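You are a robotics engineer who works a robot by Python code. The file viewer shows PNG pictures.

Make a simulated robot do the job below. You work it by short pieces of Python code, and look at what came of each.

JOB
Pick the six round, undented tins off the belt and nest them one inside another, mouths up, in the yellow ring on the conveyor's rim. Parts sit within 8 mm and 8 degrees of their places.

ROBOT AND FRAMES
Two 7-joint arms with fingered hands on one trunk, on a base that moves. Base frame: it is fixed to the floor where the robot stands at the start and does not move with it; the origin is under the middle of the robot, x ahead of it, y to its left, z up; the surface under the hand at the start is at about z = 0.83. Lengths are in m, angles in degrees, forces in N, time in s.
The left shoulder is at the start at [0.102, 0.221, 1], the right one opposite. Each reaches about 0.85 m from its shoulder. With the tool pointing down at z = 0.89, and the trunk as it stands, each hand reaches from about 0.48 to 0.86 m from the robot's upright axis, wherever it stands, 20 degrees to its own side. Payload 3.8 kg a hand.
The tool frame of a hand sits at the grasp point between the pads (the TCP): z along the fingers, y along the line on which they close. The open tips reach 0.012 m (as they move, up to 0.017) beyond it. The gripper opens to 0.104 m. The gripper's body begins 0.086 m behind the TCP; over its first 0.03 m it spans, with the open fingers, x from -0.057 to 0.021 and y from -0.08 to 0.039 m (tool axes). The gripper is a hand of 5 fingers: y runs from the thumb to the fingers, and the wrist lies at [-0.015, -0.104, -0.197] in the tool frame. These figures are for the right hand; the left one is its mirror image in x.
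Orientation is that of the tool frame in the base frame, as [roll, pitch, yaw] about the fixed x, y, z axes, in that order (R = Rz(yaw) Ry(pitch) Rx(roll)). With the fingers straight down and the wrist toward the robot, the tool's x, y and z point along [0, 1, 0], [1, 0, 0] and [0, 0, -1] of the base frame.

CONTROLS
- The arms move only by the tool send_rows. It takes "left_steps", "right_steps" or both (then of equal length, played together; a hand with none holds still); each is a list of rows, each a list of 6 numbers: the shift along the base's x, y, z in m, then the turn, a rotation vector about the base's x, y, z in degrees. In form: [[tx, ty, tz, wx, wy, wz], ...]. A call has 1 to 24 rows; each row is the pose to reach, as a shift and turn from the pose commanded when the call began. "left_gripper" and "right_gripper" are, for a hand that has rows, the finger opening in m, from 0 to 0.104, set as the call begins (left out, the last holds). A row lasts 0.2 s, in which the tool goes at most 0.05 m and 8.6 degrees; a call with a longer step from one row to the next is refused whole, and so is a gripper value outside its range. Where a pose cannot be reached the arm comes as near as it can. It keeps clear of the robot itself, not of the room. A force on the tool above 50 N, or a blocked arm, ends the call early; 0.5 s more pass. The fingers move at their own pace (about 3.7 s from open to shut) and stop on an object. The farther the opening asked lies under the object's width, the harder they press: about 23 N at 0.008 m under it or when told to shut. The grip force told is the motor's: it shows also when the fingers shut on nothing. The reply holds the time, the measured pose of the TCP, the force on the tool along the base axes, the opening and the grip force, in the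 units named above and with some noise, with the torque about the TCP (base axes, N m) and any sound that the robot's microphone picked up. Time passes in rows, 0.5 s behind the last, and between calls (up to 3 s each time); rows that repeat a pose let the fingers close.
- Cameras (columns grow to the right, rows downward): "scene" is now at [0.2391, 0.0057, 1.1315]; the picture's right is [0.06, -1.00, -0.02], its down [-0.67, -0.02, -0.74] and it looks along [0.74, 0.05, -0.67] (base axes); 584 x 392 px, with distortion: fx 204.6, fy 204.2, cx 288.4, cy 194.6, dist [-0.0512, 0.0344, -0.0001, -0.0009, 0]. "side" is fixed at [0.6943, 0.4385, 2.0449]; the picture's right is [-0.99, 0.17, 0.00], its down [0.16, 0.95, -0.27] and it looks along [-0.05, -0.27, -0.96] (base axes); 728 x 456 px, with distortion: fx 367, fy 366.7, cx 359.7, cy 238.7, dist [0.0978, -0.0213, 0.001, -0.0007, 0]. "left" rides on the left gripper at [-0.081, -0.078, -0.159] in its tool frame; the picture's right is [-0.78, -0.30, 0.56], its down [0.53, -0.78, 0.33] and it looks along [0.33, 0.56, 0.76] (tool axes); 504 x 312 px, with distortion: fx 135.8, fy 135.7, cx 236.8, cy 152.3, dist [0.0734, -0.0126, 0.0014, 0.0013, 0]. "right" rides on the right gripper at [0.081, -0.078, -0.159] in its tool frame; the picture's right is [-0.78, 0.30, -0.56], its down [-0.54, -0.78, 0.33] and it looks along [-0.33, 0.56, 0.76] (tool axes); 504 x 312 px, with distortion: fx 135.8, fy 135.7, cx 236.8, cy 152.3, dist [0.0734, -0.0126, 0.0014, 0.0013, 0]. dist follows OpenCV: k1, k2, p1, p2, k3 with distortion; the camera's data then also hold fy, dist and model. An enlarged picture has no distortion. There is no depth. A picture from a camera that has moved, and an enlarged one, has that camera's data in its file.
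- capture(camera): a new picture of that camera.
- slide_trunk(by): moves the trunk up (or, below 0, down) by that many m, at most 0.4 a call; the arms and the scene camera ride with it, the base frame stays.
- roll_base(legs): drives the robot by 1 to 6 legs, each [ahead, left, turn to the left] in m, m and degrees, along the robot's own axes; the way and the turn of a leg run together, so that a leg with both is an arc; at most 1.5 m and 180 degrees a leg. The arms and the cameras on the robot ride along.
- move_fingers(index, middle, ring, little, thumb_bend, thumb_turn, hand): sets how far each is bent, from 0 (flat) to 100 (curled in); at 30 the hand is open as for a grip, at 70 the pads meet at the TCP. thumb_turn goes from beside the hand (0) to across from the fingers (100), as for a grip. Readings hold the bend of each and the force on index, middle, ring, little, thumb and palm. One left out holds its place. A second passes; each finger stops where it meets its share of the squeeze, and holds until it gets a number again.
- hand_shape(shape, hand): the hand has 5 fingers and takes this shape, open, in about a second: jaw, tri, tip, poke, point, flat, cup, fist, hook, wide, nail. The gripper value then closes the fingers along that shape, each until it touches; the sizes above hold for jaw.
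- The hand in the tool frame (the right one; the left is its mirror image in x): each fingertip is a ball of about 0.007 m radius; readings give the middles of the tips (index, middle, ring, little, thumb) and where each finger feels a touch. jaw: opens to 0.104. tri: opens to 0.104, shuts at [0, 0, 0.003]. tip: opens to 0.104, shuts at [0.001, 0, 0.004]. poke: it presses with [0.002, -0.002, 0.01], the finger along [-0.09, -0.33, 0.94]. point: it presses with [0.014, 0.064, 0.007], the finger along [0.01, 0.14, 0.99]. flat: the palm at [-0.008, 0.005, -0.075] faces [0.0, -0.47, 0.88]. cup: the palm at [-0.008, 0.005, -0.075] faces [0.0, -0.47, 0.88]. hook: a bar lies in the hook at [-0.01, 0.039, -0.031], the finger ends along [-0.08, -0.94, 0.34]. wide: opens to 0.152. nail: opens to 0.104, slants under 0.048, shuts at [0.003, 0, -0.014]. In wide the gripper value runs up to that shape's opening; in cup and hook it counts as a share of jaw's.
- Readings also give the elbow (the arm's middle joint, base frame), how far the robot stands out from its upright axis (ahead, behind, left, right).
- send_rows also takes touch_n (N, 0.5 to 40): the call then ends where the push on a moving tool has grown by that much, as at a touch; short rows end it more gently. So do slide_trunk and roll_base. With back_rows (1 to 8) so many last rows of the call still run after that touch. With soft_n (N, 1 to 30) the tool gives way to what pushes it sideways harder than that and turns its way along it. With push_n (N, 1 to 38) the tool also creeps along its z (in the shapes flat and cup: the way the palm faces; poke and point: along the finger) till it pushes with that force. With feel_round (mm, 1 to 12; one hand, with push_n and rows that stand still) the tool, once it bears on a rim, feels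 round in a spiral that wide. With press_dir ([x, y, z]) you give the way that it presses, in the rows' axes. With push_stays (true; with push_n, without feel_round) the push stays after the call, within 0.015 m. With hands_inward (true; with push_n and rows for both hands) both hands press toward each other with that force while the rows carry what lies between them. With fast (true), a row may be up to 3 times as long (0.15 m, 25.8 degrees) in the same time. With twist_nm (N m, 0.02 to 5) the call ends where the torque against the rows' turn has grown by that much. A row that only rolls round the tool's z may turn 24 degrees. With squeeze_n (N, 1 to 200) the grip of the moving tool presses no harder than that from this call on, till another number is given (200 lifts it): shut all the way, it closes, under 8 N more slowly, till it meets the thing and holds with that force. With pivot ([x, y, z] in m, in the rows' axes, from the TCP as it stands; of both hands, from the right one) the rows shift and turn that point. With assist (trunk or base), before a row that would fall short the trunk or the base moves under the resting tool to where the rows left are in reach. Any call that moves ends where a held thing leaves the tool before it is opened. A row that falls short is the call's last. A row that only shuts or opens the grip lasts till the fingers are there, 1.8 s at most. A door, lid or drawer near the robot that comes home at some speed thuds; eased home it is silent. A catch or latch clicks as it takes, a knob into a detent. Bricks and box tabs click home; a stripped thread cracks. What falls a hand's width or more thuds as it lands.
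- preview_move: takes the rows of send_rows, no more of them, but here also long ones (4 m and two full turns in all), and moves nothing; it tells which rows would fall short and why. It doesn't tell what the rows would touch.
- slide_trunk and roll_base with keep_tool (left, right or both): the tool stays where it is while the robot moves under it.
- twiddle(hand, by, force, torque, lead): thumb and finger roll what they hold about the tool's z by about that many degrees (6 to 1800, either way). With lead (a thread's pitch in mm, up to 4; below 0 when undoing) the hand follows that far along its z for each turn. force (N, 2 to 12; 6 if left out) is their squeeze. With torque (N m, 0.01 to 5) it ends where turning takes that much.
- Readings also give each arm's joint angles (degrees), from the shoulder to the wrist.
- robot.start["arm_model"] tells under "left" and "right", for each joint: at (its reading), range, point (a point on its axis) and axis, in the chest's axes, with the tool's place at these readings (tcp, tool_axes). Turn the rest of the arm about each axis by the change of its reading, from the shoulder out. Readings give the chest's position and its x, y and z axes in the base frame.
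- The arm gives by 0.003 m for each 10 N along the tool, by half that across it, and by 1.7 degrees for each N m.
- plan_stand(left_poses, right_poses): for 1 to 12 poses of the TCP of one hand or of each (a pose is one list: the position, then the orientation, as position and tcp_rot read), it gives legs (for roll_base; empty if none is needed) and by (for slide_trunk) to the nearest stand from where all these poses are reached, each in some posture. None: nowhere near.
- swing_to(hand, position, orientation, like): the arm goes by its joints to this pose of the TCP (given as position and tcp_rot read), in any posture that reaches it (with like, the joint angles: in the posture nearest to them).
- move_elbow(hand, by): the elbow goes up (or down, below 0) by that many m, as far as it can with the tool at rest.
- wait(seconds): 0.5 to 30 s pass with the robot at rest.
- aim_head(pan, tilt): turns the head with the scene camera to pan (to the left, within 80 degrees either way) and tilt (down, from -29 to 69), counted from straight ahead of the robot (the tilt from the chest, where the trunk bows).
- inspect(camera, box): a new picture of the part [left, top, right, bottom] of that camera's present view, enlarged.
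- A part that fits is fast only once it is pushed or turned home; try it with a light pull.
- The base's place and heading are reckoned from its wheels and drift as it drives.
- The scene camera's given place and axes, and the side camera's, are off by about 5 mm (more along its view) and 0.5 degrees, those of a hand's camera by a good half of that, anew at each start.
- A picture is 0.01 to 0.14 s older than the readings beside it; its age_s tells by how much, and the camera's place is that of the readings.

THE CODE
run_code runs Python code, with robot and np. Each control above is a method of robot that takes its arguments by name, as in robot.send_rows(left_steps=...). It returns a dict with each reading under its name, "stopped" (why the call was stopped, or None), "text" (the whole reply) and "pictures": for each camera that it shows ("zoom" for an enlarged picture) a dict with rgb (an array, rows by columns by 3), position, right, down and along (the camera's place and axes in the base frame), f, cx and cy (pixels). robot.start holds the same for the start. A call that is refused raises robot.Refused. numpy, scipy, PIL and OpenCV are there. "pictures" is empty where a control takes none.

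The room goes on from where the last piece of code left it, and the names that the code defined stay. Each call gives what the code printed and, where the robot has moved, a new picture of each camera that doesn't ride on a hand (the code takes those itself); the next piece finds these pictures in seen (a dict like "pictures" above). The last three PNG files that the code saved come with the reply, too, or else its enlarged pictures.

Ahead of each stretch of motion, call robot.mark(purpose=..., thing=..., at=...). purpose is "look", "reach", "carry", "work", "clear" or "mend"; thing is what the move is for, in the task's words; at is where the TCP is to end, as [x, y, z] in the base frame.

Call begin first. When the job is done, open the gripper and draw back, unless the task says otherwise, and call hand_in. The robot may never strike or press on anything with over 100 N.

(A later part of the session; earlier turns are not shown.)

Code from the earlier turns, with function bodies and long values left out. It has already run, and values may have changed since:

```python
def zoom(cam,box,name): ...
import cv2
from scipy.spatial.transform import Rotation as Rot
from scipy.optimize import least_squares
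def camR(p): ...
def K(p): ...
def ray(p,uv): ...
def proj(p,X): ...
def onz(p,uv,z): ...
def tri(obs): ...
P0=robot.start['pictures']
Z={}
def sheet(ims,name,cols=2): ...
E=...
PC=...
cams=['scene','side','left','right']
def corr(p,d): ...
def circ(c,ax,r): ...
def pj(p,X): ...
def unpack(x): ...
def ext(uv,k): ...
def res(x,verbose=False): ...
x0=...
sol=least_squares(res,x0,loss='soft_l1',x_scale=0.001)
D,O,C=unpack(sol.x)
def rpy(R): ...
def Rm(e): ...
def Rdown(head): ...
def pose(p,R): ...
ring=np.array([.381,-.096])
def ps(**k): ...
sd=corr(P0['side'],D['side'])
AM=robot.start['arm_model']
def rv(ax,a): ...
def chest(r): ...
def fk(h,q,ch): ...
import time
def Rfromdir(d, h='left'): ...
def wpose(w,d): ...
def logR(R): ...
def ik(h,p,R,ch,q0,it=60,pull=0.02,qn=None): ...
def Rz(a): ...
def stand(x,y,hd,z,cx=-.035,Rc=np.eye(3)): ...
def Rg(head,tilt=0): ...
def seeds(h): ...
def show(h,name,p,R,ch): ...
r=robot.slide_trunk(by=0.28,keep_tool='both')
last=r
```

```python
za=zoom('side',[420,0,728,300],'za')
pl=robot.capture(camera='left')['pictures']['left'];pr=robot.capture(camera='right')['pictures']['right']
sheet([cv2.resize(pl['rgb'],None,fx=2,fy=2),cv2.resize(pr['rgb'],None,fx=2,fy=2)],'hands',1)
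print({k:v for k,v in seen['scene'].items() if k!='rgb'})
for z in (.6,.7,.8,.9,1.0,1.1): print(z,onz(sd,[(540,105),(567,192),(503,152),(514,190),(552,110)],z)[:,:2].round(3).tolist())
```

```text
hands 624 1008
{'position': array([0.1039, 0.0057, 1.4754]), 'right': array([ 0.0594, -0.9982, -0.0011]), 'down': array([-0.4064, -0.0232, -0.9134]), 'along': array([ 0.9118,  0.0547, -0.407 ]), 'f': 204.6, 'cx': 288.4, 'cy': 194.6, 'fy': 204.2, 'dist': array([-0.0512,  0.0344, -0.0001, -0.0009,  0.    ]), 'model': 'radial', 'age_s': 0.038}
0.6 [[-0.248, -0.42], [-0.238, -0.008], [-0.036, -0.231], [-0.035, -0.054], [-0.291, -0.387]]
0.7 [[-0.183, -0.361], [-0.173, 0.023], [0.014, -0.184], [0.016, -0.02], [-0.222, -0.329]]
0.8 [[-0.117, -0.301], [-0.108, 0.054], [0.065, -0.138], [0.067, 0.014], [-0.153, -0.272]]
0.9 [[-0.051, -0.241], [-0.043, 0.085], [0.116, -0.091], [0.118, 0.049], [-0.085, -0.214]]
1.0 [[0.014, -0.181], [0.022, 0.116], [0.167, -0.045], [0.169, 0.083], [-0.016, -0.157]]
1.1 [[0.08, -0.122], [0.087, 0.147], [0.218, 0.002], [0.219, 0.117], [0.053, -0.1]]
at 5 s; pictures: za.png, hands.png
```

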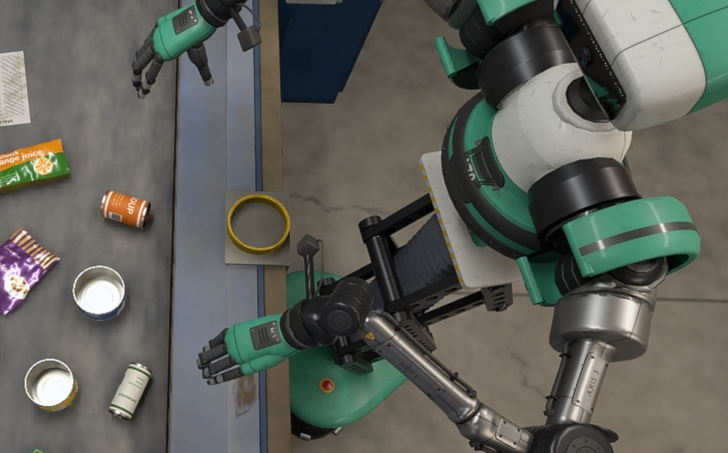

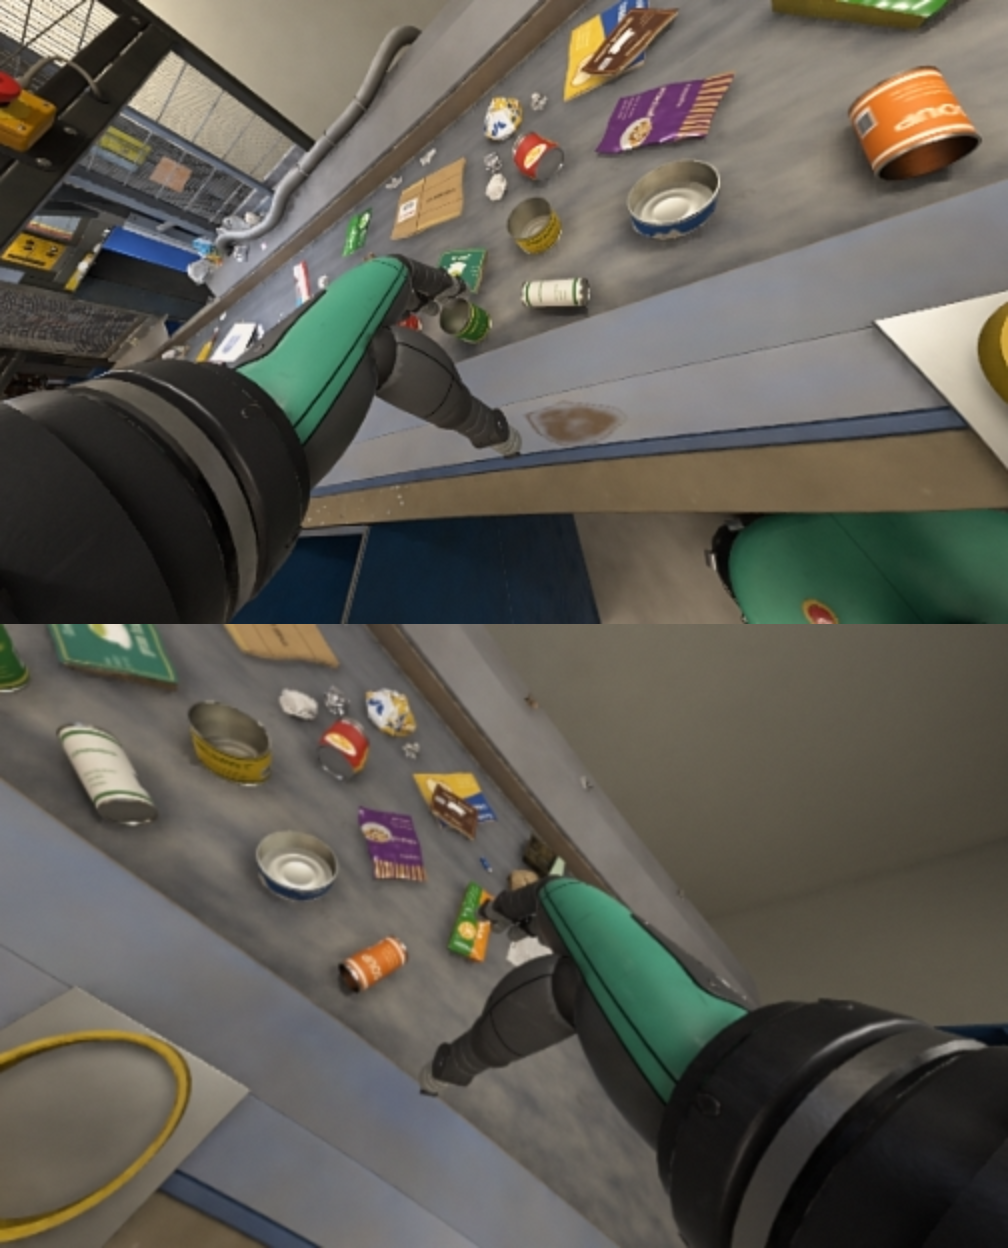

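```python
Rc=chest(last)[1]
for st in [(.135,.15,-20),(.14,.17,-18)]:
    ch=stand(*st,1.3077,-.0244,Rc);print(st)
    show('right','tuna',[.727,-.048,.876],Rg(5),ch)
    show('left','tuna',[.727,-.048,.876],Rg(-40),ch)
    show('right','ring lo',[*ring,1.01],Rg(35),ch)
    show('left','pine',[.856,.142,.892],Rg(-20),ch)
    show('left','corn',[.7475,.37,.908],Rg(-20),ch)
    show('left','tom',[.854,.556,.922],Rg(10),ch)
    show('left','ring lo',[*ring,1.03],Rg(-75),ch)
    show('left','ring hi',[*ring,1.17],Rg(-75),ch)
    show('right','soup',[.607,-.226,.868],Rg(62.5,-30),ch)
    show('right','soup hi',[*ring,1.18],Rg(0,60),ch)
    show('right','soup lo',[*ring,1.09],Rg(0,60),ch)
    show('left','asp',[.719,.214,.865],Rg(-34,-35),ch)
    show('left','asp hi',[*ring,1.2],Rg(-130,55),ch)
    show('left','asp lo',[*ring,1.1],Rg(-130,55),ch)
def zat(c,X,rr,p=None):
    if p is None: p=robot.capture(camera=c)['pictures'][c]
    X=np.array(X,float);uv=proj(p,X)[0];H,W=p['rgb'].shape[:2]
    pts=proj(p,X+rr*np.array([[1,0,0],[-1,0,0],[0,1,0],[0,-1,0],[0,0,1],[0,0,-1],[.7,.7,0],[.7,-.7,0],[-.7,.7,0],[-.7,-.7,0]]))
    h=max(np.abs(pts-uv)[:,1].max(),np.abs(pts-uv)[:,0].max()*H/W,H/12);h=min(h,H/2);w=h*W/H
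    u=np.clip(uv[0],w,W-w);v=np.clip(uv[1],h,H-h)
    return robot.inspect(camera=c,box=[int(u-w),int(v-h),int(u+w),int(v+h)])['pictures']['zoom']
for n in ['tuna','pine','tom','soup','asp','ring']:
    o=O[n];Z[n,'scene2']=zat('scene',o['b']+o['ax']*o['h']/2,.07 if n!='ring' else .09,seen['scene'])
sheet([Z[n,'scene2']['rgb'] for n in ['tuna','pine','tom','soup','asp','ring']],'s2')
```

```text
(0.135, 0.15, -20)
r tuna         [ 54.   2. -57.  43.  36. -45.  13.] err 0.000 elb [ 0.31 -0.13  1.14] wr [ 0.62 -0.07  1.07]
l tuna         [ 51.   6. -55.  50.  31. -48.  19.] err 0.000 elb [0.45 0.28 1.13] wr [0.66 0.03 1.07]
r ring lo      [ 19.  76. -38. 139.  65. -51.   2.] err 0.000 elb [ 0.03 -0.34  1.23] wr [ 0.3  -0.17  1.21]
l pine         [ 56.  20. -49.  40.  39. -45.  17.] err 0.000 elb [0.48 0.34 1.16] wr [0.76 0.19 1.09]
l corn         [ 15.  63. -27.  90.  53. -45.  18.] err 0.000 elb [0.37 0.57 1.17] wr [0.65 0.42 1.11]
l tom          [ 40.  56. -33.  48.  55. -44.  14.] err 0.000 elb [0.43 0.53 1.19] wr [0.75 0.55 1.12]
l ring lo      [ 45.  11. -68. 116.  32. -83.  28.] err 0.000 elb [0.43 0.31 1.1 ] wr [0.37 0.01 1.23]
l ring hi      [ 67.   7. -62. 117.  52. -94.  37.] err 0.000 elb [0.48 0.27 1.2 ] wr [0.37 0.01 1.37]
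r soup         [ 34.  37. -44.  74.  78. -43. -86.] err 0.000 elb [ 0.16 -0.27  1.11] wr [ 0.48 -0.28  1.05]
r soup hi      [ -7.  37.  20. 135.  98. -79.  31.] err 0.000 elb [ 0.01 -0.24  1.08] wr [ 0.28 -0.27  1.27]
r soup lo      [-18.  35.  16. 129.  96. -71.  15.] err 0.000 elb [-0.03 -0.21  1.08] wr [ 0.28 -0.27  1.18]
l asp          [ 25.  38. -25.  63.  91. -53. -21.] err 0.000 elb [0.4  0.47 1.1 ] wr [0.7  0.38 1.02]
l asp hi       [ 63.  20. -68. 136.  36. -69. -24.] err 0.000 elb [0.49 0.33 1.18] wr [0.33 0.08 1.33]
l asp lo       [ 45.  24. -74. 133.  20. -60. -31.] err 0.000 elb [0.45 0.37 1.11] wr [0.33 0.08 1.23]
(0.14, 0.17, -18)
r tuna         [ 51.   8. -55.  50.  35. -47.  13.] err 0.000 elb [ 0.31 -0.13  1.13] wr [ 0.62 -0.07  1.07]
l tuna         [ 55.  -1. -58.  41.  33. -45.  18.] err 0.000 elb [0.45 0.27 1.15] wr [0.66 0.03 1.07]
r ring lo      [ 22.  87. -43. 140.  71. -42.   1.] err 0.000 elb [ 0.03 -0.33  1.28] wr [ 0.3  -0.17  1.21]
l pine         [ 59.  13. -52.  33.  39. -43.  17.] err 0.000 elb [0.48 0.34 1.17] wr [0.76 0.19 1.09]
l corn         [ 19.  57. -29.  91.  48. -48.  18.] err 0.000 elb [0.37 0.58 1.15] wr [0.65 0.42 1.11]
l tom          [ 41.  53. -34.  51.  50. -46.  18.] err 0.000 elb [0.42 0.55 1.18] wr [0.75 0.55 1.12]
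l ring lo      [ 47.   6. -70. 111.  32. -82.  28.] err 0.000 elb [0.43 0.31 1.11] wr [0.37 0.01 1.23]
l ring hi      [ 68.   2. -64. 111.  51. -92.  36.] err 0.000 elb [0.48 0.27 1.2 ] wr [0.37 0.01 1.37]
r soup         [ 31.  40. -40.  75.  80. -43. -89.] err 0.000 elb [ 0.16 -0.25  1.11] wr [ 0.48 -0.28  1.05]
r soup hi      [ -8.  33.  28. 133.  99. -84.  29.] err 0.000 elb [ 0.02 -0.2   1.07] wr [ 0.28 -0.27  1.27]
r soup lo      [-20.  31.  23. 128.  96. -77.  13.] err 0.000 elb [-0.02 -0.18  1.07] wr [ 0.28 -0.27  1.18]
l asp          [ 28.  35. -28.  63.  88. -52. -19.] err 0.000 elb [0.4  0.48 1.1 ] wr [0.7  0.38 1.02]
l asp hi       [ 65.  14. -70. 131.  36. -68. -24.] err 0.000 elb [0.49 0.34 1.19] wr [0.33 0.08 1.33]
l asp lo       [ 48.  18. -76. 129.  20. -59. -30.] err 0.000 elb [0.45 0.37 1.12] wr [0.33 0.08 1.23]
s2 391 584
at 5 s; pictures: s2.png
```

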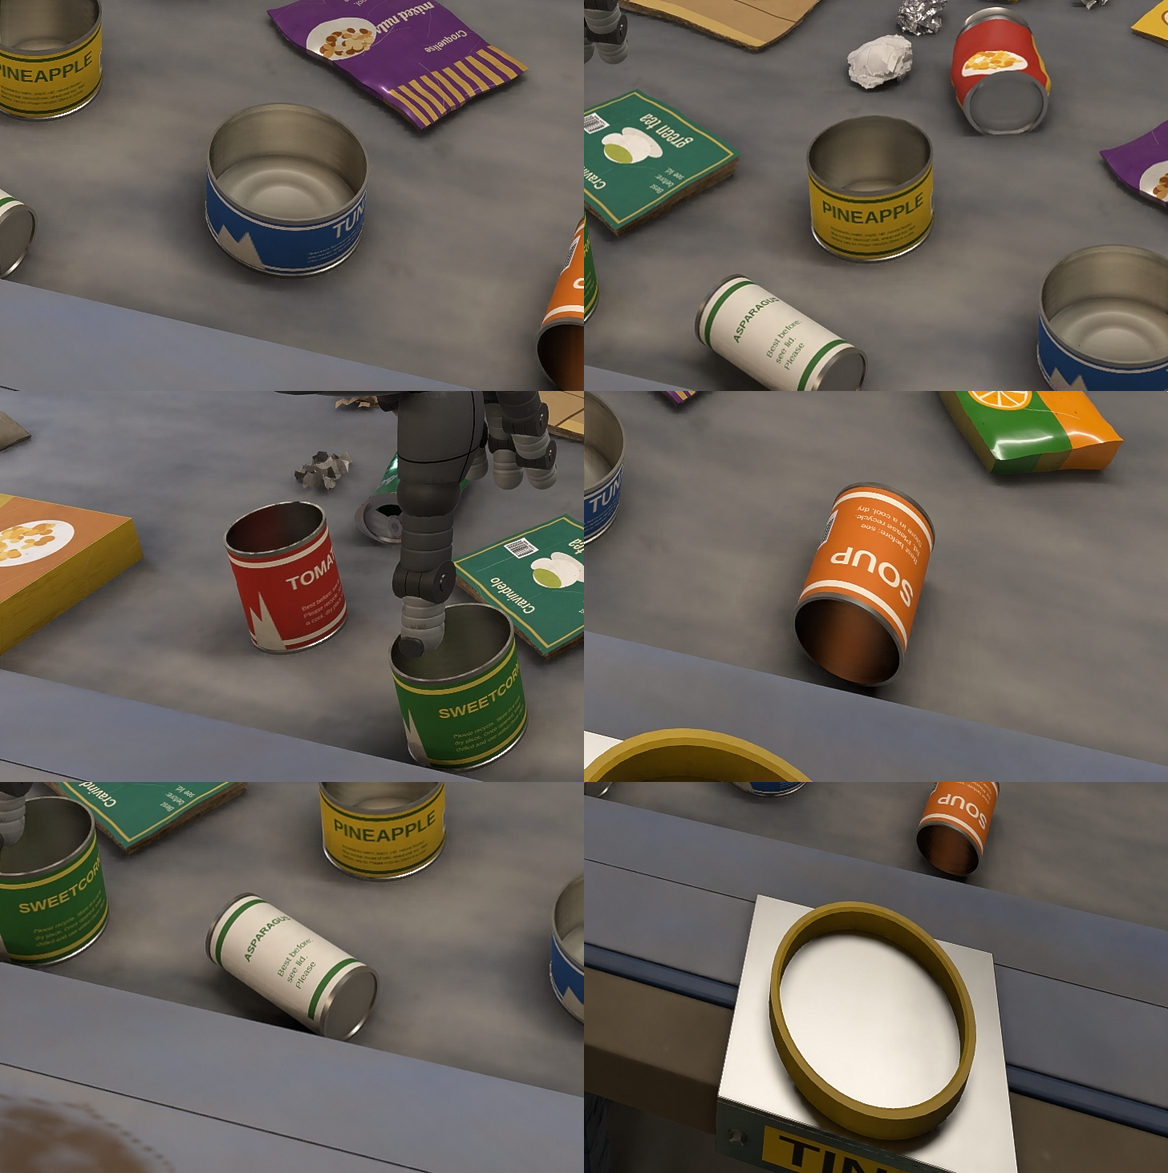

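```python
Z['corn','scene2']=Z['tom','scene2']
E.update({('tuna','scene2',1):dict(l=206,r=369,t=103),('tuna','scene2',0):dict(b=278),
('pine','scene2',1):dict(l=222.5,r=350,t=114),('pine','scene2',0):dict(b=264),
('tom','scene2',1):dict(l=224,r=328,t=110),('tom','scene2',0):dict(b=263,r=348),
('corn','scene2',1):dict(l=389,t=212),('corn','scene2',0):dict(r=528,b=379),
('soup','scene2',1):dict(l=210,b=296),('soup','scene2',0):dict(t=91,r=351),
('asp','scene2',1):dict(l=206,t=111),('asp','scene2',0):dict(r=379,b=259),
('ring','scene2',1):dict(l=185,r=392,t=119),('ring','scene2',0):dict(b=358)})
PC['fl']['scene2']=(173,113);PC['fr']['scene2']=(409,171);PC['nl']['scene2']=(135,314)
_un=unpack
def unpack(x):
    D,O,C=_un(x);D['scene2']=D['scene'];return D,O,C
sol=least_squares(res,sol.x,loss='soft_l1',x_scale=0.001);res(sol.x,True)
D,O,C=unpack(sol.x)
for c in D: print(c,D[c][:3]*1000,np.degrees(D[c][3:]))
for n,o in O.items(): print(n,o['b'],'mid',o['b']+o['ax']*o['h']/2,o['ax'],'dia',round(o['r']*2,4),'h',round(o['h'],4))
cov=np.linalg.inv(sol.jac.T@sol.jac);print(np.sqrt(np.diag(cov))[24:]*1000)
s2=corr(seen['scene'],D['scene'])
print('estop',tri([(s2,(160,89)),(corr(pl,D['left']),(4,45))]))
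print('post',onz(s2,(220,163),.97))
print('bin corner',tri([(s2,(108,362)),(corr(P0['scene'],D['scene']),(75,280))]))
```

```text
tuna scene 0 {'b': 323} [3.3]
pine right 1 {'l': 126, 't': 54, 'r': 353} [-0.5 -0.6  2. ]
soup side 1 {'r': 464, 'b': 303, 't': 196} [ 0.1 -2.6  0.7]
soup right 1 {'l': 141, 'b': 261} [0.1 1.7]
soup side 0 {'l': 267, 't': 150, 'b': 256} [ 0.4  0.5 -1.8]
asp side 1 {'l': 287, 'b': 347} [-1.7 -0.3]
asp right 0 {'r': 384, 'l': 217} [-0.4  2.8]
pine scene2 1 {'l': 222.5, 'r': 350, 't': 114} [ 0.6 -0.3  2. ]
tom scene2 0 {'b': 263, 'r': 348} [-0.4  1.8]
corn scene2 0 {'r': 528, 'b': 379} [1.  2.7]
asp scene2 0 {'r': 379, 'b': 259} [0.1 3.1]
fl scene [ 1.9065 -1.372 ]
fl side [0.6893 0.3283]
fl right [-0.5991 -0.1518]
fl scene2 [ 0.3294 -0.9699]
fr scene [-0.8673  1.5638]
fr side [-0.02   -0.2016]
fr right [ 1.5183 -0.35  ]
fr scene2 [-0.0722  0.6791]
nl scene [ 0.1576 -0.359 ]
nl side [ 0.5303 -1.1403]
nl scene2 [-1.4541 -0.2157]
nr scene [-0.0853  0.1838]
nr side [-0.222  -0.0817]
scene [ 1.54    1.6965 -4.9376] [ 0.3046 -0.1248  0.3972]
side [-1.3176  2.5838  3.5089] [ 0.1454  0.1316 -0.0795]
left [-1.2675  1.0056 -4.1042] [ 0.0356  0.2856 -0.3785]
right [0.9691 0.3105 4.0274] [-0.0926  0.0347 -0.0324]
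scene2 [ 1.54    1.6965 -4.9376] [ 0.3046 -0.1248  0.3972]
tuna [ 0.7286 -0.0487  0.8327] mid [ 0.7286 -0.0487  0.858 ] [0. 0. 1.] dia 0.1118 h 0.0507
pine [0.8586 0.1424 0.8327] mid [0.8586 0.1424 0.866 ] [0. 0. 1.] dia 0.0987 h 0.0666
corn [0.7492 0.3722 0.8327] mid [0.7492 0.3722 0.8739] [0. 0. 1.] dia 0.0837 h 0.0824
tom [0.8563 0.5591 0.8327] mid [0.8563 0.5591 0.8811] [0. 0. 1.] dia 0.073 h 0.0967
soup [ 0.6842 -0.2675  0.8635] mid [ 0.6387 -0.2441  0.8635] [-0.8891  0.4578  0.    ] dia 0.0616 h 0.1022
asp [0.6658 0.1338 0.8584] mid [0.6973 0.1809 0.8584] [0.557  0.8305 0.    ] dia 0.0514 h 0.1132
ring [ 0.3807 -0.0963  0.9672] mid [ 0.3807 -0.0963  0.9786] [0. 0. 1.] dia 0.1275 h 0.0226
[2.5844 2.2469 1.6693 0.1927 0.5252 2.4601 1.7955 0.2339 0.6135 2.2999 1.8181 0.2166 0.6209 2.6904 2.1195 0.2074 0.6351 2.2432 1.7739 0.2124 0.7964 4.7516
 2.1778 1.6825 0.2549 0.7544 5.5735 1.8194 1.6201 2.0446 0.246  0.7605 1.8921 1.6018 1.9724 1.6891 1.7743 1.6542 1.8003 1.7676]
estop (array([1.4225, 0.8576, 1.5551]), [np.float64(0.0044313522945061065), np.float64(0.004431352294506026)])
post [1.8712 0.7337 0.97  ]
bin corner (array([0.5439, 0.8118, 0.4242]), [np.float64(0.022221194448464075), np.float64(0.02222119444846415)])
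at 5 s; pictures: none, as the robot has not moved
```

```python
robot.mark(purpose='reach',thing='largest tin (tuna)',at=[.728,-.049,.874])
r=robot.roll_base(legs=[[0.112,0.157,-20]]);print(r['text'])
r=robot.aim_head(pan=-5,tilt=52);last=r
print({k:r[k] for k in ['stopped','head pan, tilt','robot x, y, heading','chest position']})
```

```text
time: 7.0
left_position: [0.697, 0.1604, 1.1738]
left_tcp_rot: [-179.9, 0.1, 69.7]
left_wrist_force: [0.6, -0.3, 1.0]
left_torque: [0.01, 0.02, 0.0]
left_grip_width: 0.1037
left_gripper_force: 0.0
left_shape: jaw
left_bend: [30.0, 30.0, 30.0, 30.0, 30.0, 97.0]
left_finger forces: [0.1, 0.1, 0.0, 0.1, 0.0, 0.1]
left_fingertips: [[-0.0062, 0.0582, 0.0036], [0.0116, 0.0594, 0.0041], [0.0276, 0.0604, 0.001], [0.0435, 0.0571, -0.0186], [0.0005, -0.059, 0.0025]]
left_joint angles: [89.9, 60.5, -78.1, 110.7, 64.9, -76.5, 51.3]
left_elbow: [0.4681, 0.5045, 1.3108]
right_position: [0.5481, -0.2978, 1.2168]
right_tcp_rot: [-179.9, 0.1, 69.7]
right_wrist_force: [0.7, 0.6, 0.1]
right_torque: [0.0, -0.02, 0.01]
right_grip_width: 0.1038
right_gripper_force: 0.1
right_shape: jaw
right_bend: [30.0, 30.0, 30.0, 30.0, 30.0, 97.0]
right_finger forces: [0.1, 0.0, 0.0, 0.0, 0.1, 0.1]
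right_fingertips: [[0.0069, 0.0582, 0.0022], [-0.0107, 0.0589, 0.004], [-0.0275, 0.0593, 0.0006], [-0.0425, 0.0575, -0.0195], [-0.0005, -0.0585, 0.0018]]
right_joint angles: [94.6, 62.1, -77.0, 102.9, -108.8, 77.3, -138.9]
right_elbow: [0.1399, -0.3625, 1.3255]
trunk travel left (down, up): [-0.378, 0.078]
robot x, y, heading: [0.1398, 0.1351, -20.2]
stands out: [0.612, 0.367, 0.532, 0.537]
chest position: [0.1136, 0.1442, 1.3087]
chest axes: [[0.9375, -0.3476, -0.0176], [0.3477, 0.9376, -0.0001], [0.0166, -0.006, 0.9998]]
head pan, tilt: [3.4, 23.0]
{'stopped': None, 'head pan, tilt': [-5.0, 52.0], 'robot x, y, heading': [0.1395, 0.1349, -20.2], 'chest position': [0.113, 0.1442, 1.3075]}
at 8 s; pictures: scene, side
```

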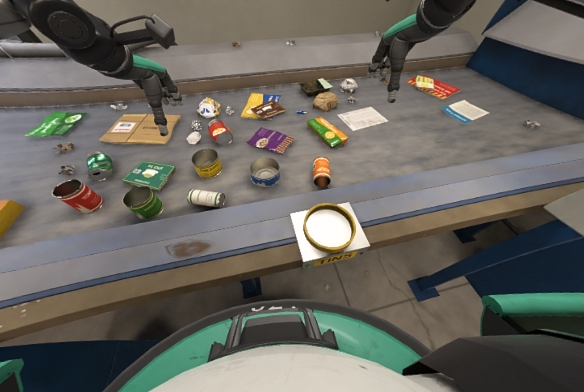

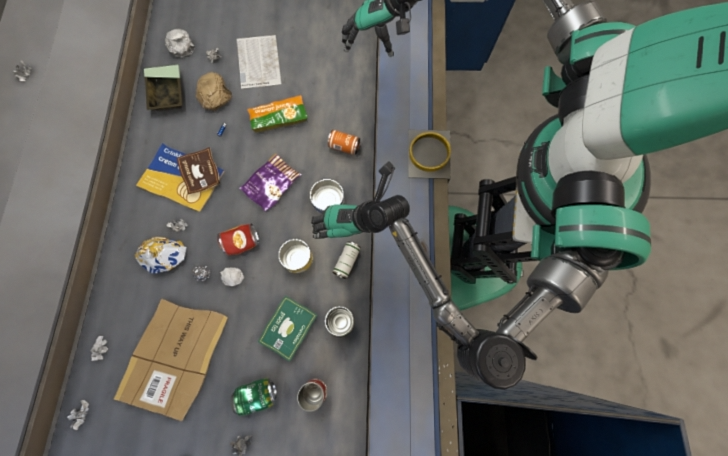

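```python
cur={c:robot.capture(camera=c)['pictures'][c] for c in ['scene','left','right']}
names=['tuna','pine','corn','tom','soup','asp','ring']
for c in cur:
    L=[]
    for n in names:
        o=O[n];X=o['b']+o['ax']*o['h']/2;uv=proj(cur[c],X)[0];H,W=cur[c]['rgb'].shape[:2]
        dd=(X-cur[c]['position']);dd/=np.linalg.norm(dd)
        if 10<uv[0]<W-10 and 10<uv[1]<H-10 and dd@cur[c]['along']>.45:
            Z[n,c+'3']=zat(c,X,.06 if n!='ring' else .09,cur[c]);L.append(n)
    print(c,L);sheet([Z[n,c+'3']['rgb'] for n in L],c+'3')
```

```text
scene ['tuna', 'pine', 'corn', 'tom', 'soup', 'asp', 'ring']
scene3 391 584
left ['tuna', 'pine', 'corn', 'tom', 'soup', 'asp']
left3 313 504
right ['tuna', 'soup']
right3 313 504
at 8 s; pictures: scene3.png, left3.png, right3.png
```

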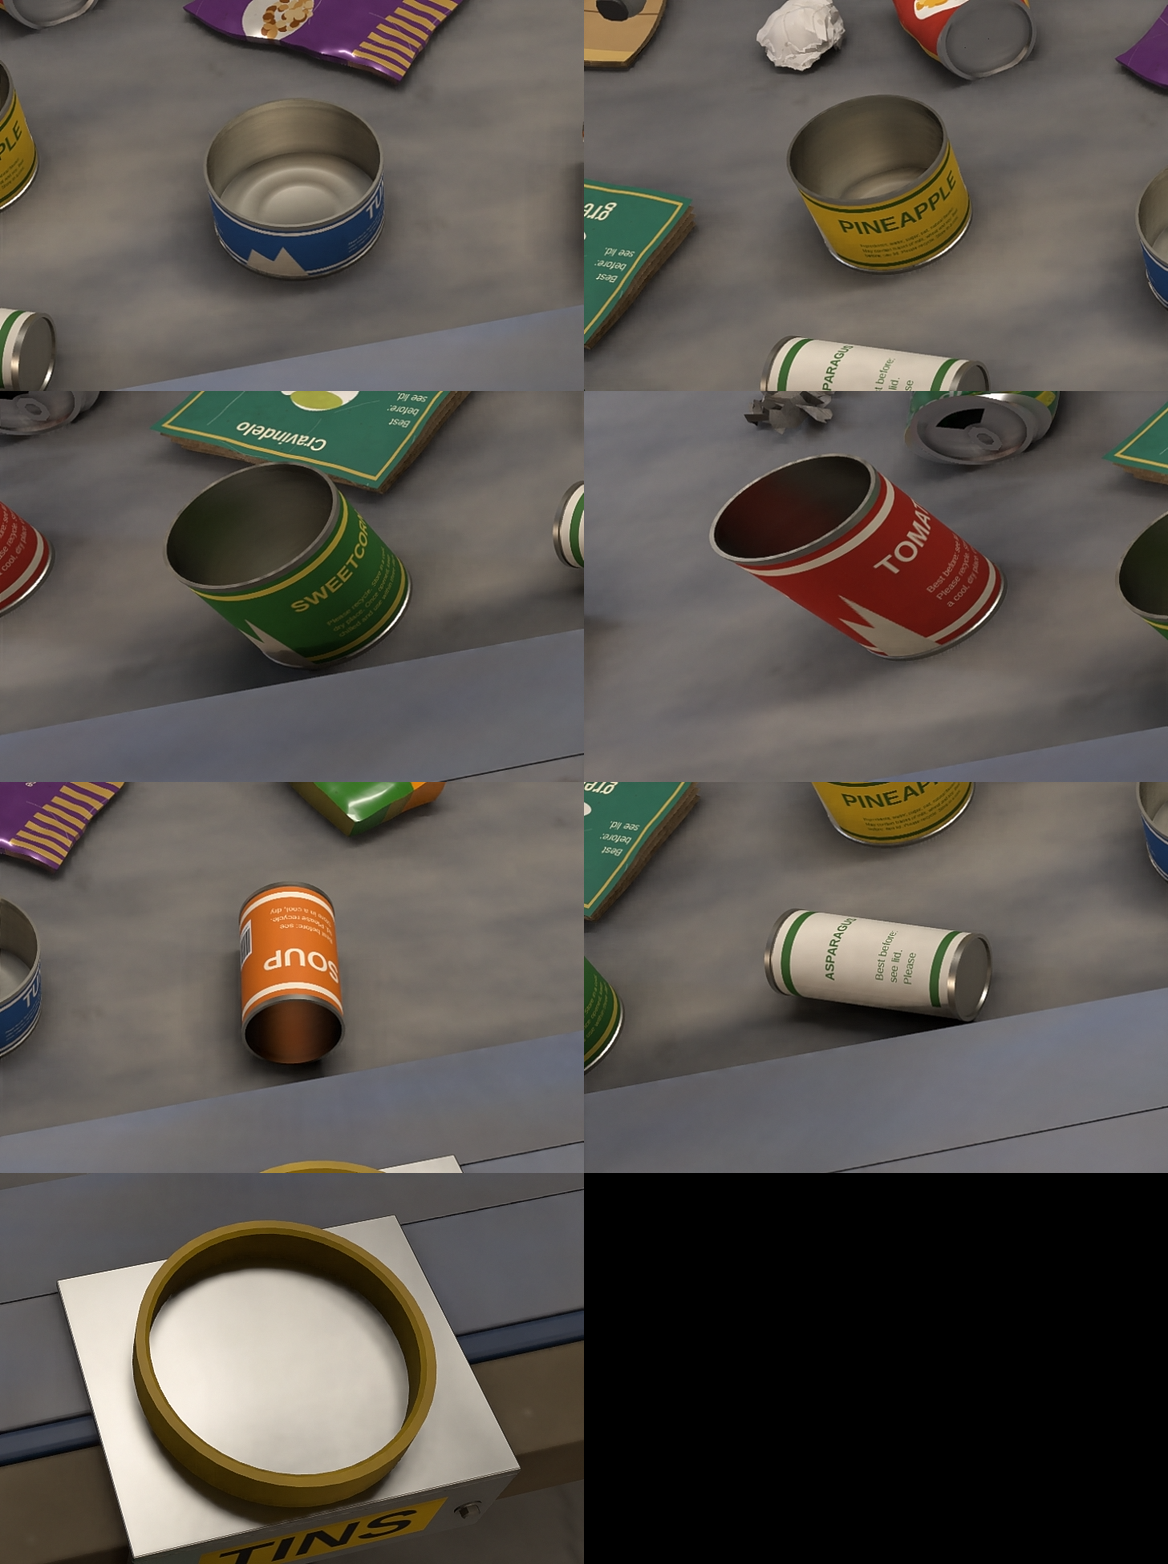

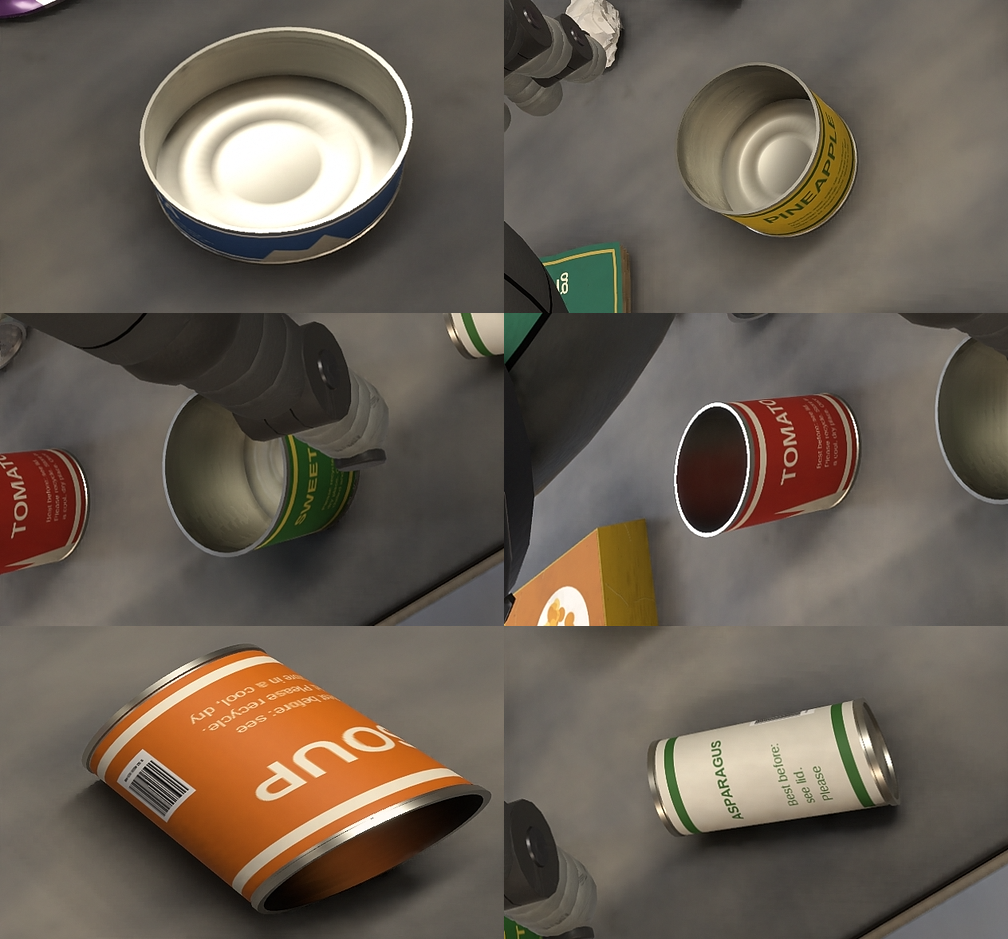

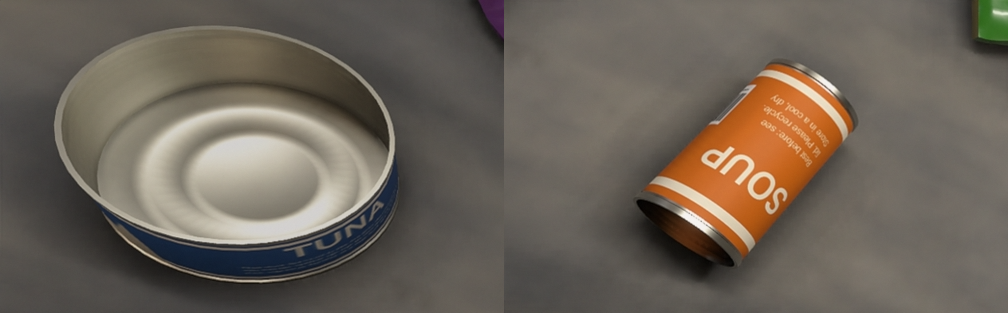

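```python
E.update({('tuna','scene3',1):dict(l=204,r=384,t=97),('tuna','scene3',0):dict(b=280),
('pine','scene3',1):dict(l=202,t=94),('pine','scene3',0):dict(r=389,b=272),
('corn','scene3',1):dict(l=163,t=71),('corn','scene3',0):dict(r=411,b=279),
('tom','scene3',1):dict(l=125,t=62),('tom','scene3',0):dict(r=422,b=268),
('soup','scene3',1):dict(l=240,r=346,b=283),('soup','scene3',0):dict(t=100,l=238),
('asp','scene3',1):dict(l=180,t=126),('asp','scene3',0):dict(r=408,b=239),
('ring','scene3',1):dict(r=437,t=47),('ring','scene3',0):dict(b=334,l=133),
('tuna','left3',1):dict(l=139,r=413,t=27,b=233),('tuna','left3',0):dict(b=265),
('pine','left3',1):dict(l=172,t=62),('pine','left3',0):dict(r=354,b=238),
('corn','left3',1):dict(l=162,b=244),
('tom','left3',1):dict(l=170,t=89,b=224),('tom','left3',0):dict(r=356),
('soup','left3',1):dict(r=492,b=288),('soup','left3',0):dict(t=18,l=82),
('asp','left3',1):dict(l=143,b=211),('asp','left3',0):dict(t=72,r=396),
('tuna','right3',1):dict(l=54,r=396,t=25,b=247),('tuna','right3',0):dict(b=283),
('soup','right3',1):dict(l=132,b=267),('soup','right3',0):dict(t=58,r=354)})
PC['fl']['scene3']=(57,107);PC['fr']['scene3']=(397,42);PC['nr']['scene3']=(520,294);PC['nl']['scene3']=(134,383)
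OLD=['scene','scene2','side','left','right']
def base(c): return c.rstrip('0123456789')
def moved(p,dr):
    q=dict(p);R=rv([0,0,1],dr[2]);c=np.array([.14,.135,0])
    q['position']=R@(p['position']-c)+c+[dr[0],dr[1],0]
    for k in('right','down','along'): q[k]=R@p[k]
    return q
def cam(p,c,D,dr,V=None):
    d=D[base(c)]+(V[c] if V and c in V else 0)
    q=corr(p,d)
    return moved(q,dr) if c in OLD or base(c)=='side' else q
N0=len(x0)
views=['scene','scene2','scene3','left','left3','right','right3']
def un2(x):
    D,O,C=_un(x[:N0]);dr=x[N0:N0+3];V={v:x[N0+3+6*i:N0+9+6*i] for i,v in enumerate(views)}
    return D,O,C,dr,V
def res2(x,verbose=False):
    D,O,C,dr,V=un2(x);r=[]
    for (n,c,e),d in E.items():
        o=O[n];uv=pj(cam(Z[n,c],c,D,dr,V),circ(o['b']+o['ax']*o['h']*e,o['ax'],o['r']))
        rr=[ext(uv,k)-v for k,v in d.items()];r+=rr
        if verbose and np.abs(rr).max()>2: print(n,c,e,d,np.round(rr,1))
    for n,d in PC.items():
        for c,v in d.items():
            rr=pj(cam(Z['ring',c],c,D,dr,V),C[n])[0]-v;r+=list(rr)
            if verbose and np.abs(rr).max()>2: print(n,c,rr)
    for c in cams:
        s=1 if c in('scene','side') else .6
        r+=list(D[c][:3]/(np.array([.003,.003,.006])*s))+list(D[c][3:]/(np.radians(.35)*s))
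    r+=list(dr/[.004,.004,.01])
    for v in V: r+=list(V[v][:3]/.0005)+list(V[v][3:]/np.radians(.07))
    return np.array(r)
t=time.time()
sol2=least_squares(res2,np.r_[sol.x,np.zeros(3+6*len(views))],loss='soft_l1',x_scale=0.001,max_nfev=15);res2(sol2.x,True)
def rep():
    global D,O,C,dr,V
    D,O,C,dr,V=un2(sol2.x)
    for c in D: print(c,D[c][:3]*1000,np.degrees(D[c][3:]))
    print('drift',dr)
    for n,o in O.items(): print(n,o['b'],'mid',o['b']+o['ax']*o['h']/2,o['ax'],'dia',round(o['r']*2,4),'h',round(o['h'],4))
    cov=np.linalg.inv(sol2.jac.T@sol2.jac);print(np.sqrt(np.diag(cov))[24:N0]*1000)
rep();print(time.time()-t)
def CC(p,c): return cam(p,c+'9',D,dr)
def draw(p,c,curves,scale=2,pts=None):
    q=CC(p,c) if isinstance(c,str) else c
    im=cv2.resize(p['rgb'],None,fx=scale,fy=scale,interpolation=cv2.INTER_CUBIC).copy()
    for cu in curves:
        for u in pj(q,cu)[::3]:
            if np.all(np.abs(u)<5000): cv2.circle(im,tuple(int(round(v*scale-.5)) for v in u),1,(255,0,255),-1)
    if pts is not None:
        for u in pj(q,pts): cv2.drawMarker(im,tuple(int(round(v*scale-.5)) for v in u),(0,255,255),cv2.MARKER_CROSS,9,1)
    return im
o=O['ring'];top=o['b']+[0,0,o['h']]
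sheet([draw(Z['ring',c],cam(Z['ring',c],c,D,dr,V),[circ(top,o['ax'],o['r']),circ(top,o['ax'],.058),circ(o['b'],o['ax'],.058)]) for c in ['scene3','scene']],'ov',1)
```

```text
tuna scene 0 {'b': 323} [4.]
pine right 1 {'l': 126, 't': 54, 'r': 353} [-0.4 -0.8  2.1]
asp right 0 {'r': 384, 'l': 217} [-0.5  2.5]
corn scene2 0 {'r': 528, 'b': 379} [0.8 2.8]
asp scene2 0 {'r': 379, 'b': 259} [0.2 3.3]
soup scene3 1 {'l': 240, 'r': 346, 'b': 283} [ 2.9 -0.7 -0.6]
tuna right3 1 {'l': 54, 'r': 396, 't': 25, 'b': 247} [ 0.8 -0.7  1.2 -2.7]
fr scene [-0.5995  2.0645]
scene [ 1.2693  0.8012 -4.2323] [ 0.3024 -0.217   0.408 ]
side [-2.4435  2.5293  1.8158] [ 0.1492  0.1595 -0.1385]
left [-1.0178  1.0089 -3.8403] [-0.0922  0.3057 -0.1902]
right [1.0222 0.1182 4.4982] [-0.053  -0.0475 -0.0754]
drift [ 0.0017 -0.0006 -0.0055]
tuna [ 0.731  -0.0532  0.8324] mid [ 0.731  -0.0532  0.8579] [0. 0. 1.] dia 0.1122 h 0.051
pine [0.8625 0.1374 0.8324] mid [0.8625 0.1374 0.8658] [0. 0. 1.] dia 0.0988 h 0.0669
corn [0.7542 0.3682 0.8324] mid [0.7542 0.3682 0.8735] [0. 0. 1.] dia 0.0839 h 0.0823
tom [0.8629 0.5547 0.8324] mid [0.8629 0.5547 0.8807] [0. 0. 1.] dia 0.0731 h 0.0965
soup [ 0.6847 -0.2718  0.8635] mid [ 0.6397 -0.248   0.8635] [-0.8843  0.4668  0.    ] dia 0.0622 h 0.1019
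asp [0.6691 0.1299 0.8581] mid [0.7011 0.1768 0.8581] [0.5631 0.8264 0.    ] dia 0.0515 h 0.1135
ring [ 0.3822 -0.0985  0.9674] mid [ 0.3822 -0.0985  0.9787] [0. 0. 1.] dia 0.1276 h 0.0227
[2.4282 1.8925 1.6656 0.1847 0.4872 2.1268 1.7441 0.23   0.5827 2.0826 1.8138 0.208  0.6408 2.4672 2.149  0.197  0.6074 1.8895 1.8182 0.2323 0.7375 4.6608
 1.9098 1.6431 0.2069 0.5638 4.7074 1.6716 1.6352 2.0395 0.2272 0.6856 1.6816 1.5977 1.7622 1.7505 1.6645 1.6371 1.7313 1.7857]
12.829217910766602
ov 782 1168
at 8 s; pictures: ov.png
```

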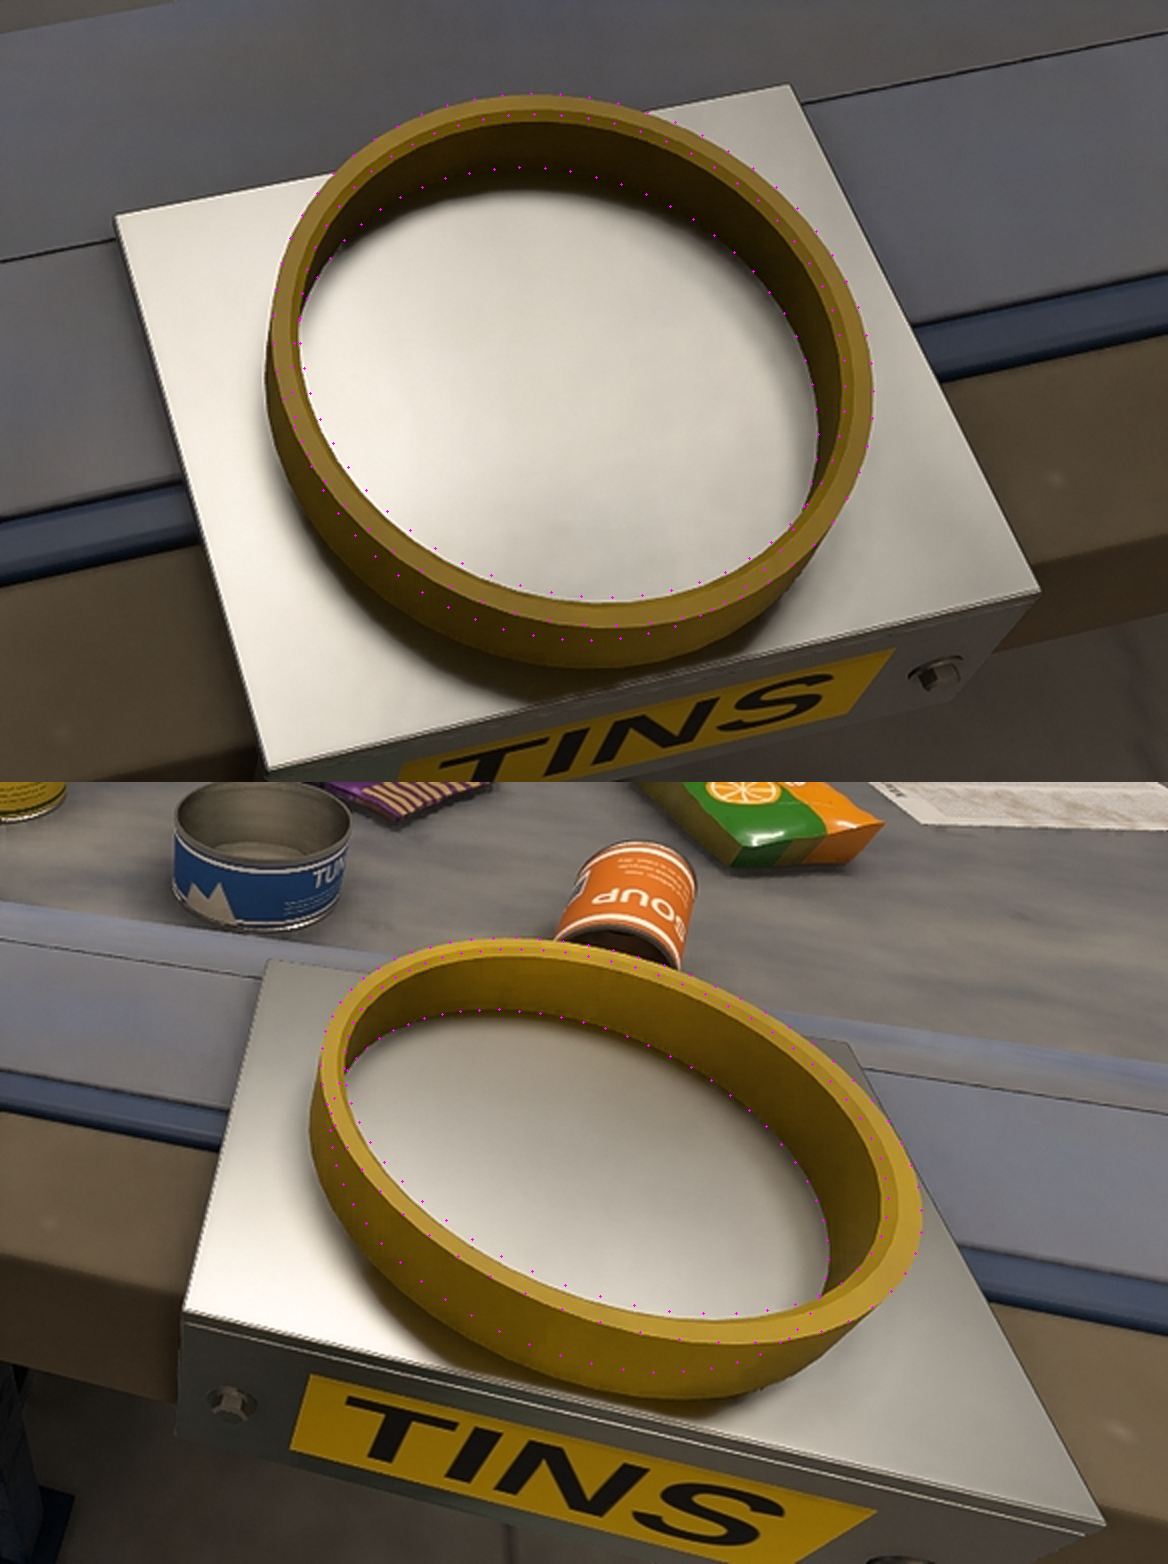

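```python
from scipy.interpolate import BSpline
cmd={}
def meas(h,r=None):
    r=r or last;return np.array(r[h+'_position']),Rm(r[h+'_tcp_rot'])
for h in('left','right'): cmd[h]=meas(h)
def brief(r,hs):
    print('t',r['time'],'stopped',r['stopped'])
    for h in hs:
        for k in r:
            if k.startswith(h): print(' ',k,r[k])
def curve(wps,N=400,deg=3):
    # clamped B-spline with the poses as control points
    P=np.array([w[0] for w in wps],float);Q=[Rot.from_matrix(w[1]).as_quat() for w in wps]
    for i in range(1,len(Q)):
        if Q[i]@Q[i-1]<0: Q[i]=-Q[i]
    n=len(wps);k=min(deg,n-1);kn=np.r_[np.zeros(k),np.linspace(0,1,n-k+1),np.ones(k)]
    Y=BSpline(kn,np.c_[P,np.array(Q)],k)(np.linspace(0,1,N))
    return Y[:,:3],Rot.from_quat(Y[:,3:])
def sample(wps,v=.04,w=7.,n=None,deg=3):
    P,R=curve(wps,deg=deg)
    ds=np.maximum(np.linalg.norm(np.diff(P,axis=0),axis=1)/v,np.degrees((R[1:]*R[:-1].inv()).magnitude())/w)+1e-9
    s=np.r_[0,np.cumsum(ds)]
    if n is None: n=max(2,int(np.ceil(s[-1]+1.6)))
    k=np.arange(n)+.5;sp=np.minimum(1,np.minimum(k+.5,n-k+.3)/2.5);u=np.cumsum(sp)/sp.sum()*s[-1]
    out=[]
    Qs=R.as_quat()
    for x in u:
        f=np.interp(x,s,np.arange(len(s)));i=min(int(f),len(s)-2);a=f-i
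        out.append((P[i]*(1-a)+P[i+1]*a,Rot.from_quat(Qs[i]*(1-a)+Qs[i+1]*a).as_matrix()))
    return out
def rows(h,poses):
    p0,R0=cmd[h];return [[float(v) for v in np.r_[p-p0,np.degrees(logR(R@R0.T))]] for p,R in poses]
def send(paths,quiet=False,**k):
    global last
    a={h+'_steps':rows(h,ps_) for h,ps_ in paths.items()}
    r=robot.send_rows(**a,**k);last=r
    for h,ps_ in paths.items():
        m=meas(h,r);e=np.linalg.norm(m[0]-ps_[-1][0])
        cmd[h]=m if (r['stopped'] or e>.006 or 'soft_n' in k or 'push_n' in k) else ps_[-1]
        print(h,'off target mm',((m[0]-ps_[-1][0])*1000).round(1),'deg',np.degrees(logR(m[1]@ps_[-1][1].T)).round(2))
    if not quiet: brief(r,paths)
    known=('left','right','time','trunk','robot x','stands','chest','head')
    for l in r['text'].split('\n'):
        if not l.startswith(known): print('!!',l)
    return r
def prev(paths):
    r=robot.preview_move(**{h+'_steps':rows(h,p) for h,p in paths.items()});print(r['text'])
def W(p,R): return (np.array(p,float),R)
ch=chest(last)
Rt=Rg(5);o=O['tuna'];gt=o['b']+[0,0,o['h']-.012]+Rt@[.004,0,0]
above=gt+[-.005,-.003,.085]
q,e,pts=ik('right',above,Rt,ch,[54,20,-57,43,60,-45,13],qn=[50,35,-50,70,60,-50,20],pull=.1);print(q,e,pts[3])
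robot.mark(purpose='reach',thing='largest tin (tuna)',at=gt.tolist())
r=robot.hand_shape(shape='wide',hand='right')
r=robot.swing_to(hand='right',position=above.tolist(),orientation=rpy(Rt).tolist(),like=q.tolist());last=r;brief(r,['right'])
cmd['right']=(above,Rt)
o=O['tuna'];tc=[circ(o['b']+[0,0,o['h']],o['ax'],o['r']),circ(o['b'],o['ax'],o['r'])]
def tips(h,r=None):
    r=r or last;p,R=meas(h,r);return p+np.array(r[h+'_fingertips'])@R.T
zz={c:zat(c,gt+[0,0,.03],.1) for c in('scene','right','left')}
sheet([draw(zz[c],c,tc,pts=tips('right')) for c in zz],'ov',1)
```

```text
[ 60.8891   8.2686 -64.6194  58.2957  41.3126 -55.0156  22.036 ] 9.229029249714682e-05 [ 0.3113 -0.1818  1.1711]
t 14.1 stopped None
  right_position [0.7262, -0.0512, 0.9562]
  right_tcp_rot [179.9, 0.0, 95.1]
  right_wrist_force [0.7, -0.2, -0.2]
  right_torque [0.0, -0.01, 0.06]
  right_grip_width 0.151
  right_gripper_force 0.1
  right_shape wide
  right_bend [14.0, 16.0, 12.0, 0.0, 0.0, 100.0]
  right_finger forces [0.0, 0.1, 0.1, 0.0, 0.1, 0.0]
  right_fingertips [[0.0056, 0.0826, -0.0143], [-0.0108, 0.0833, -0.0127], [-0.0284, 0.0841, -0.0172], [-0.046, 0.0782, -0.0385], [0.0008, -0.0839, -0.0159]]
  right_joint angles [59.5, 7.8, -62.4, 58.5, 39.6, -55.6, 21.0]
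  right_elbow [0.3091, -0.1774, 1.1695]
ov 782 1168
at 14 s; pictures: scene, side
```

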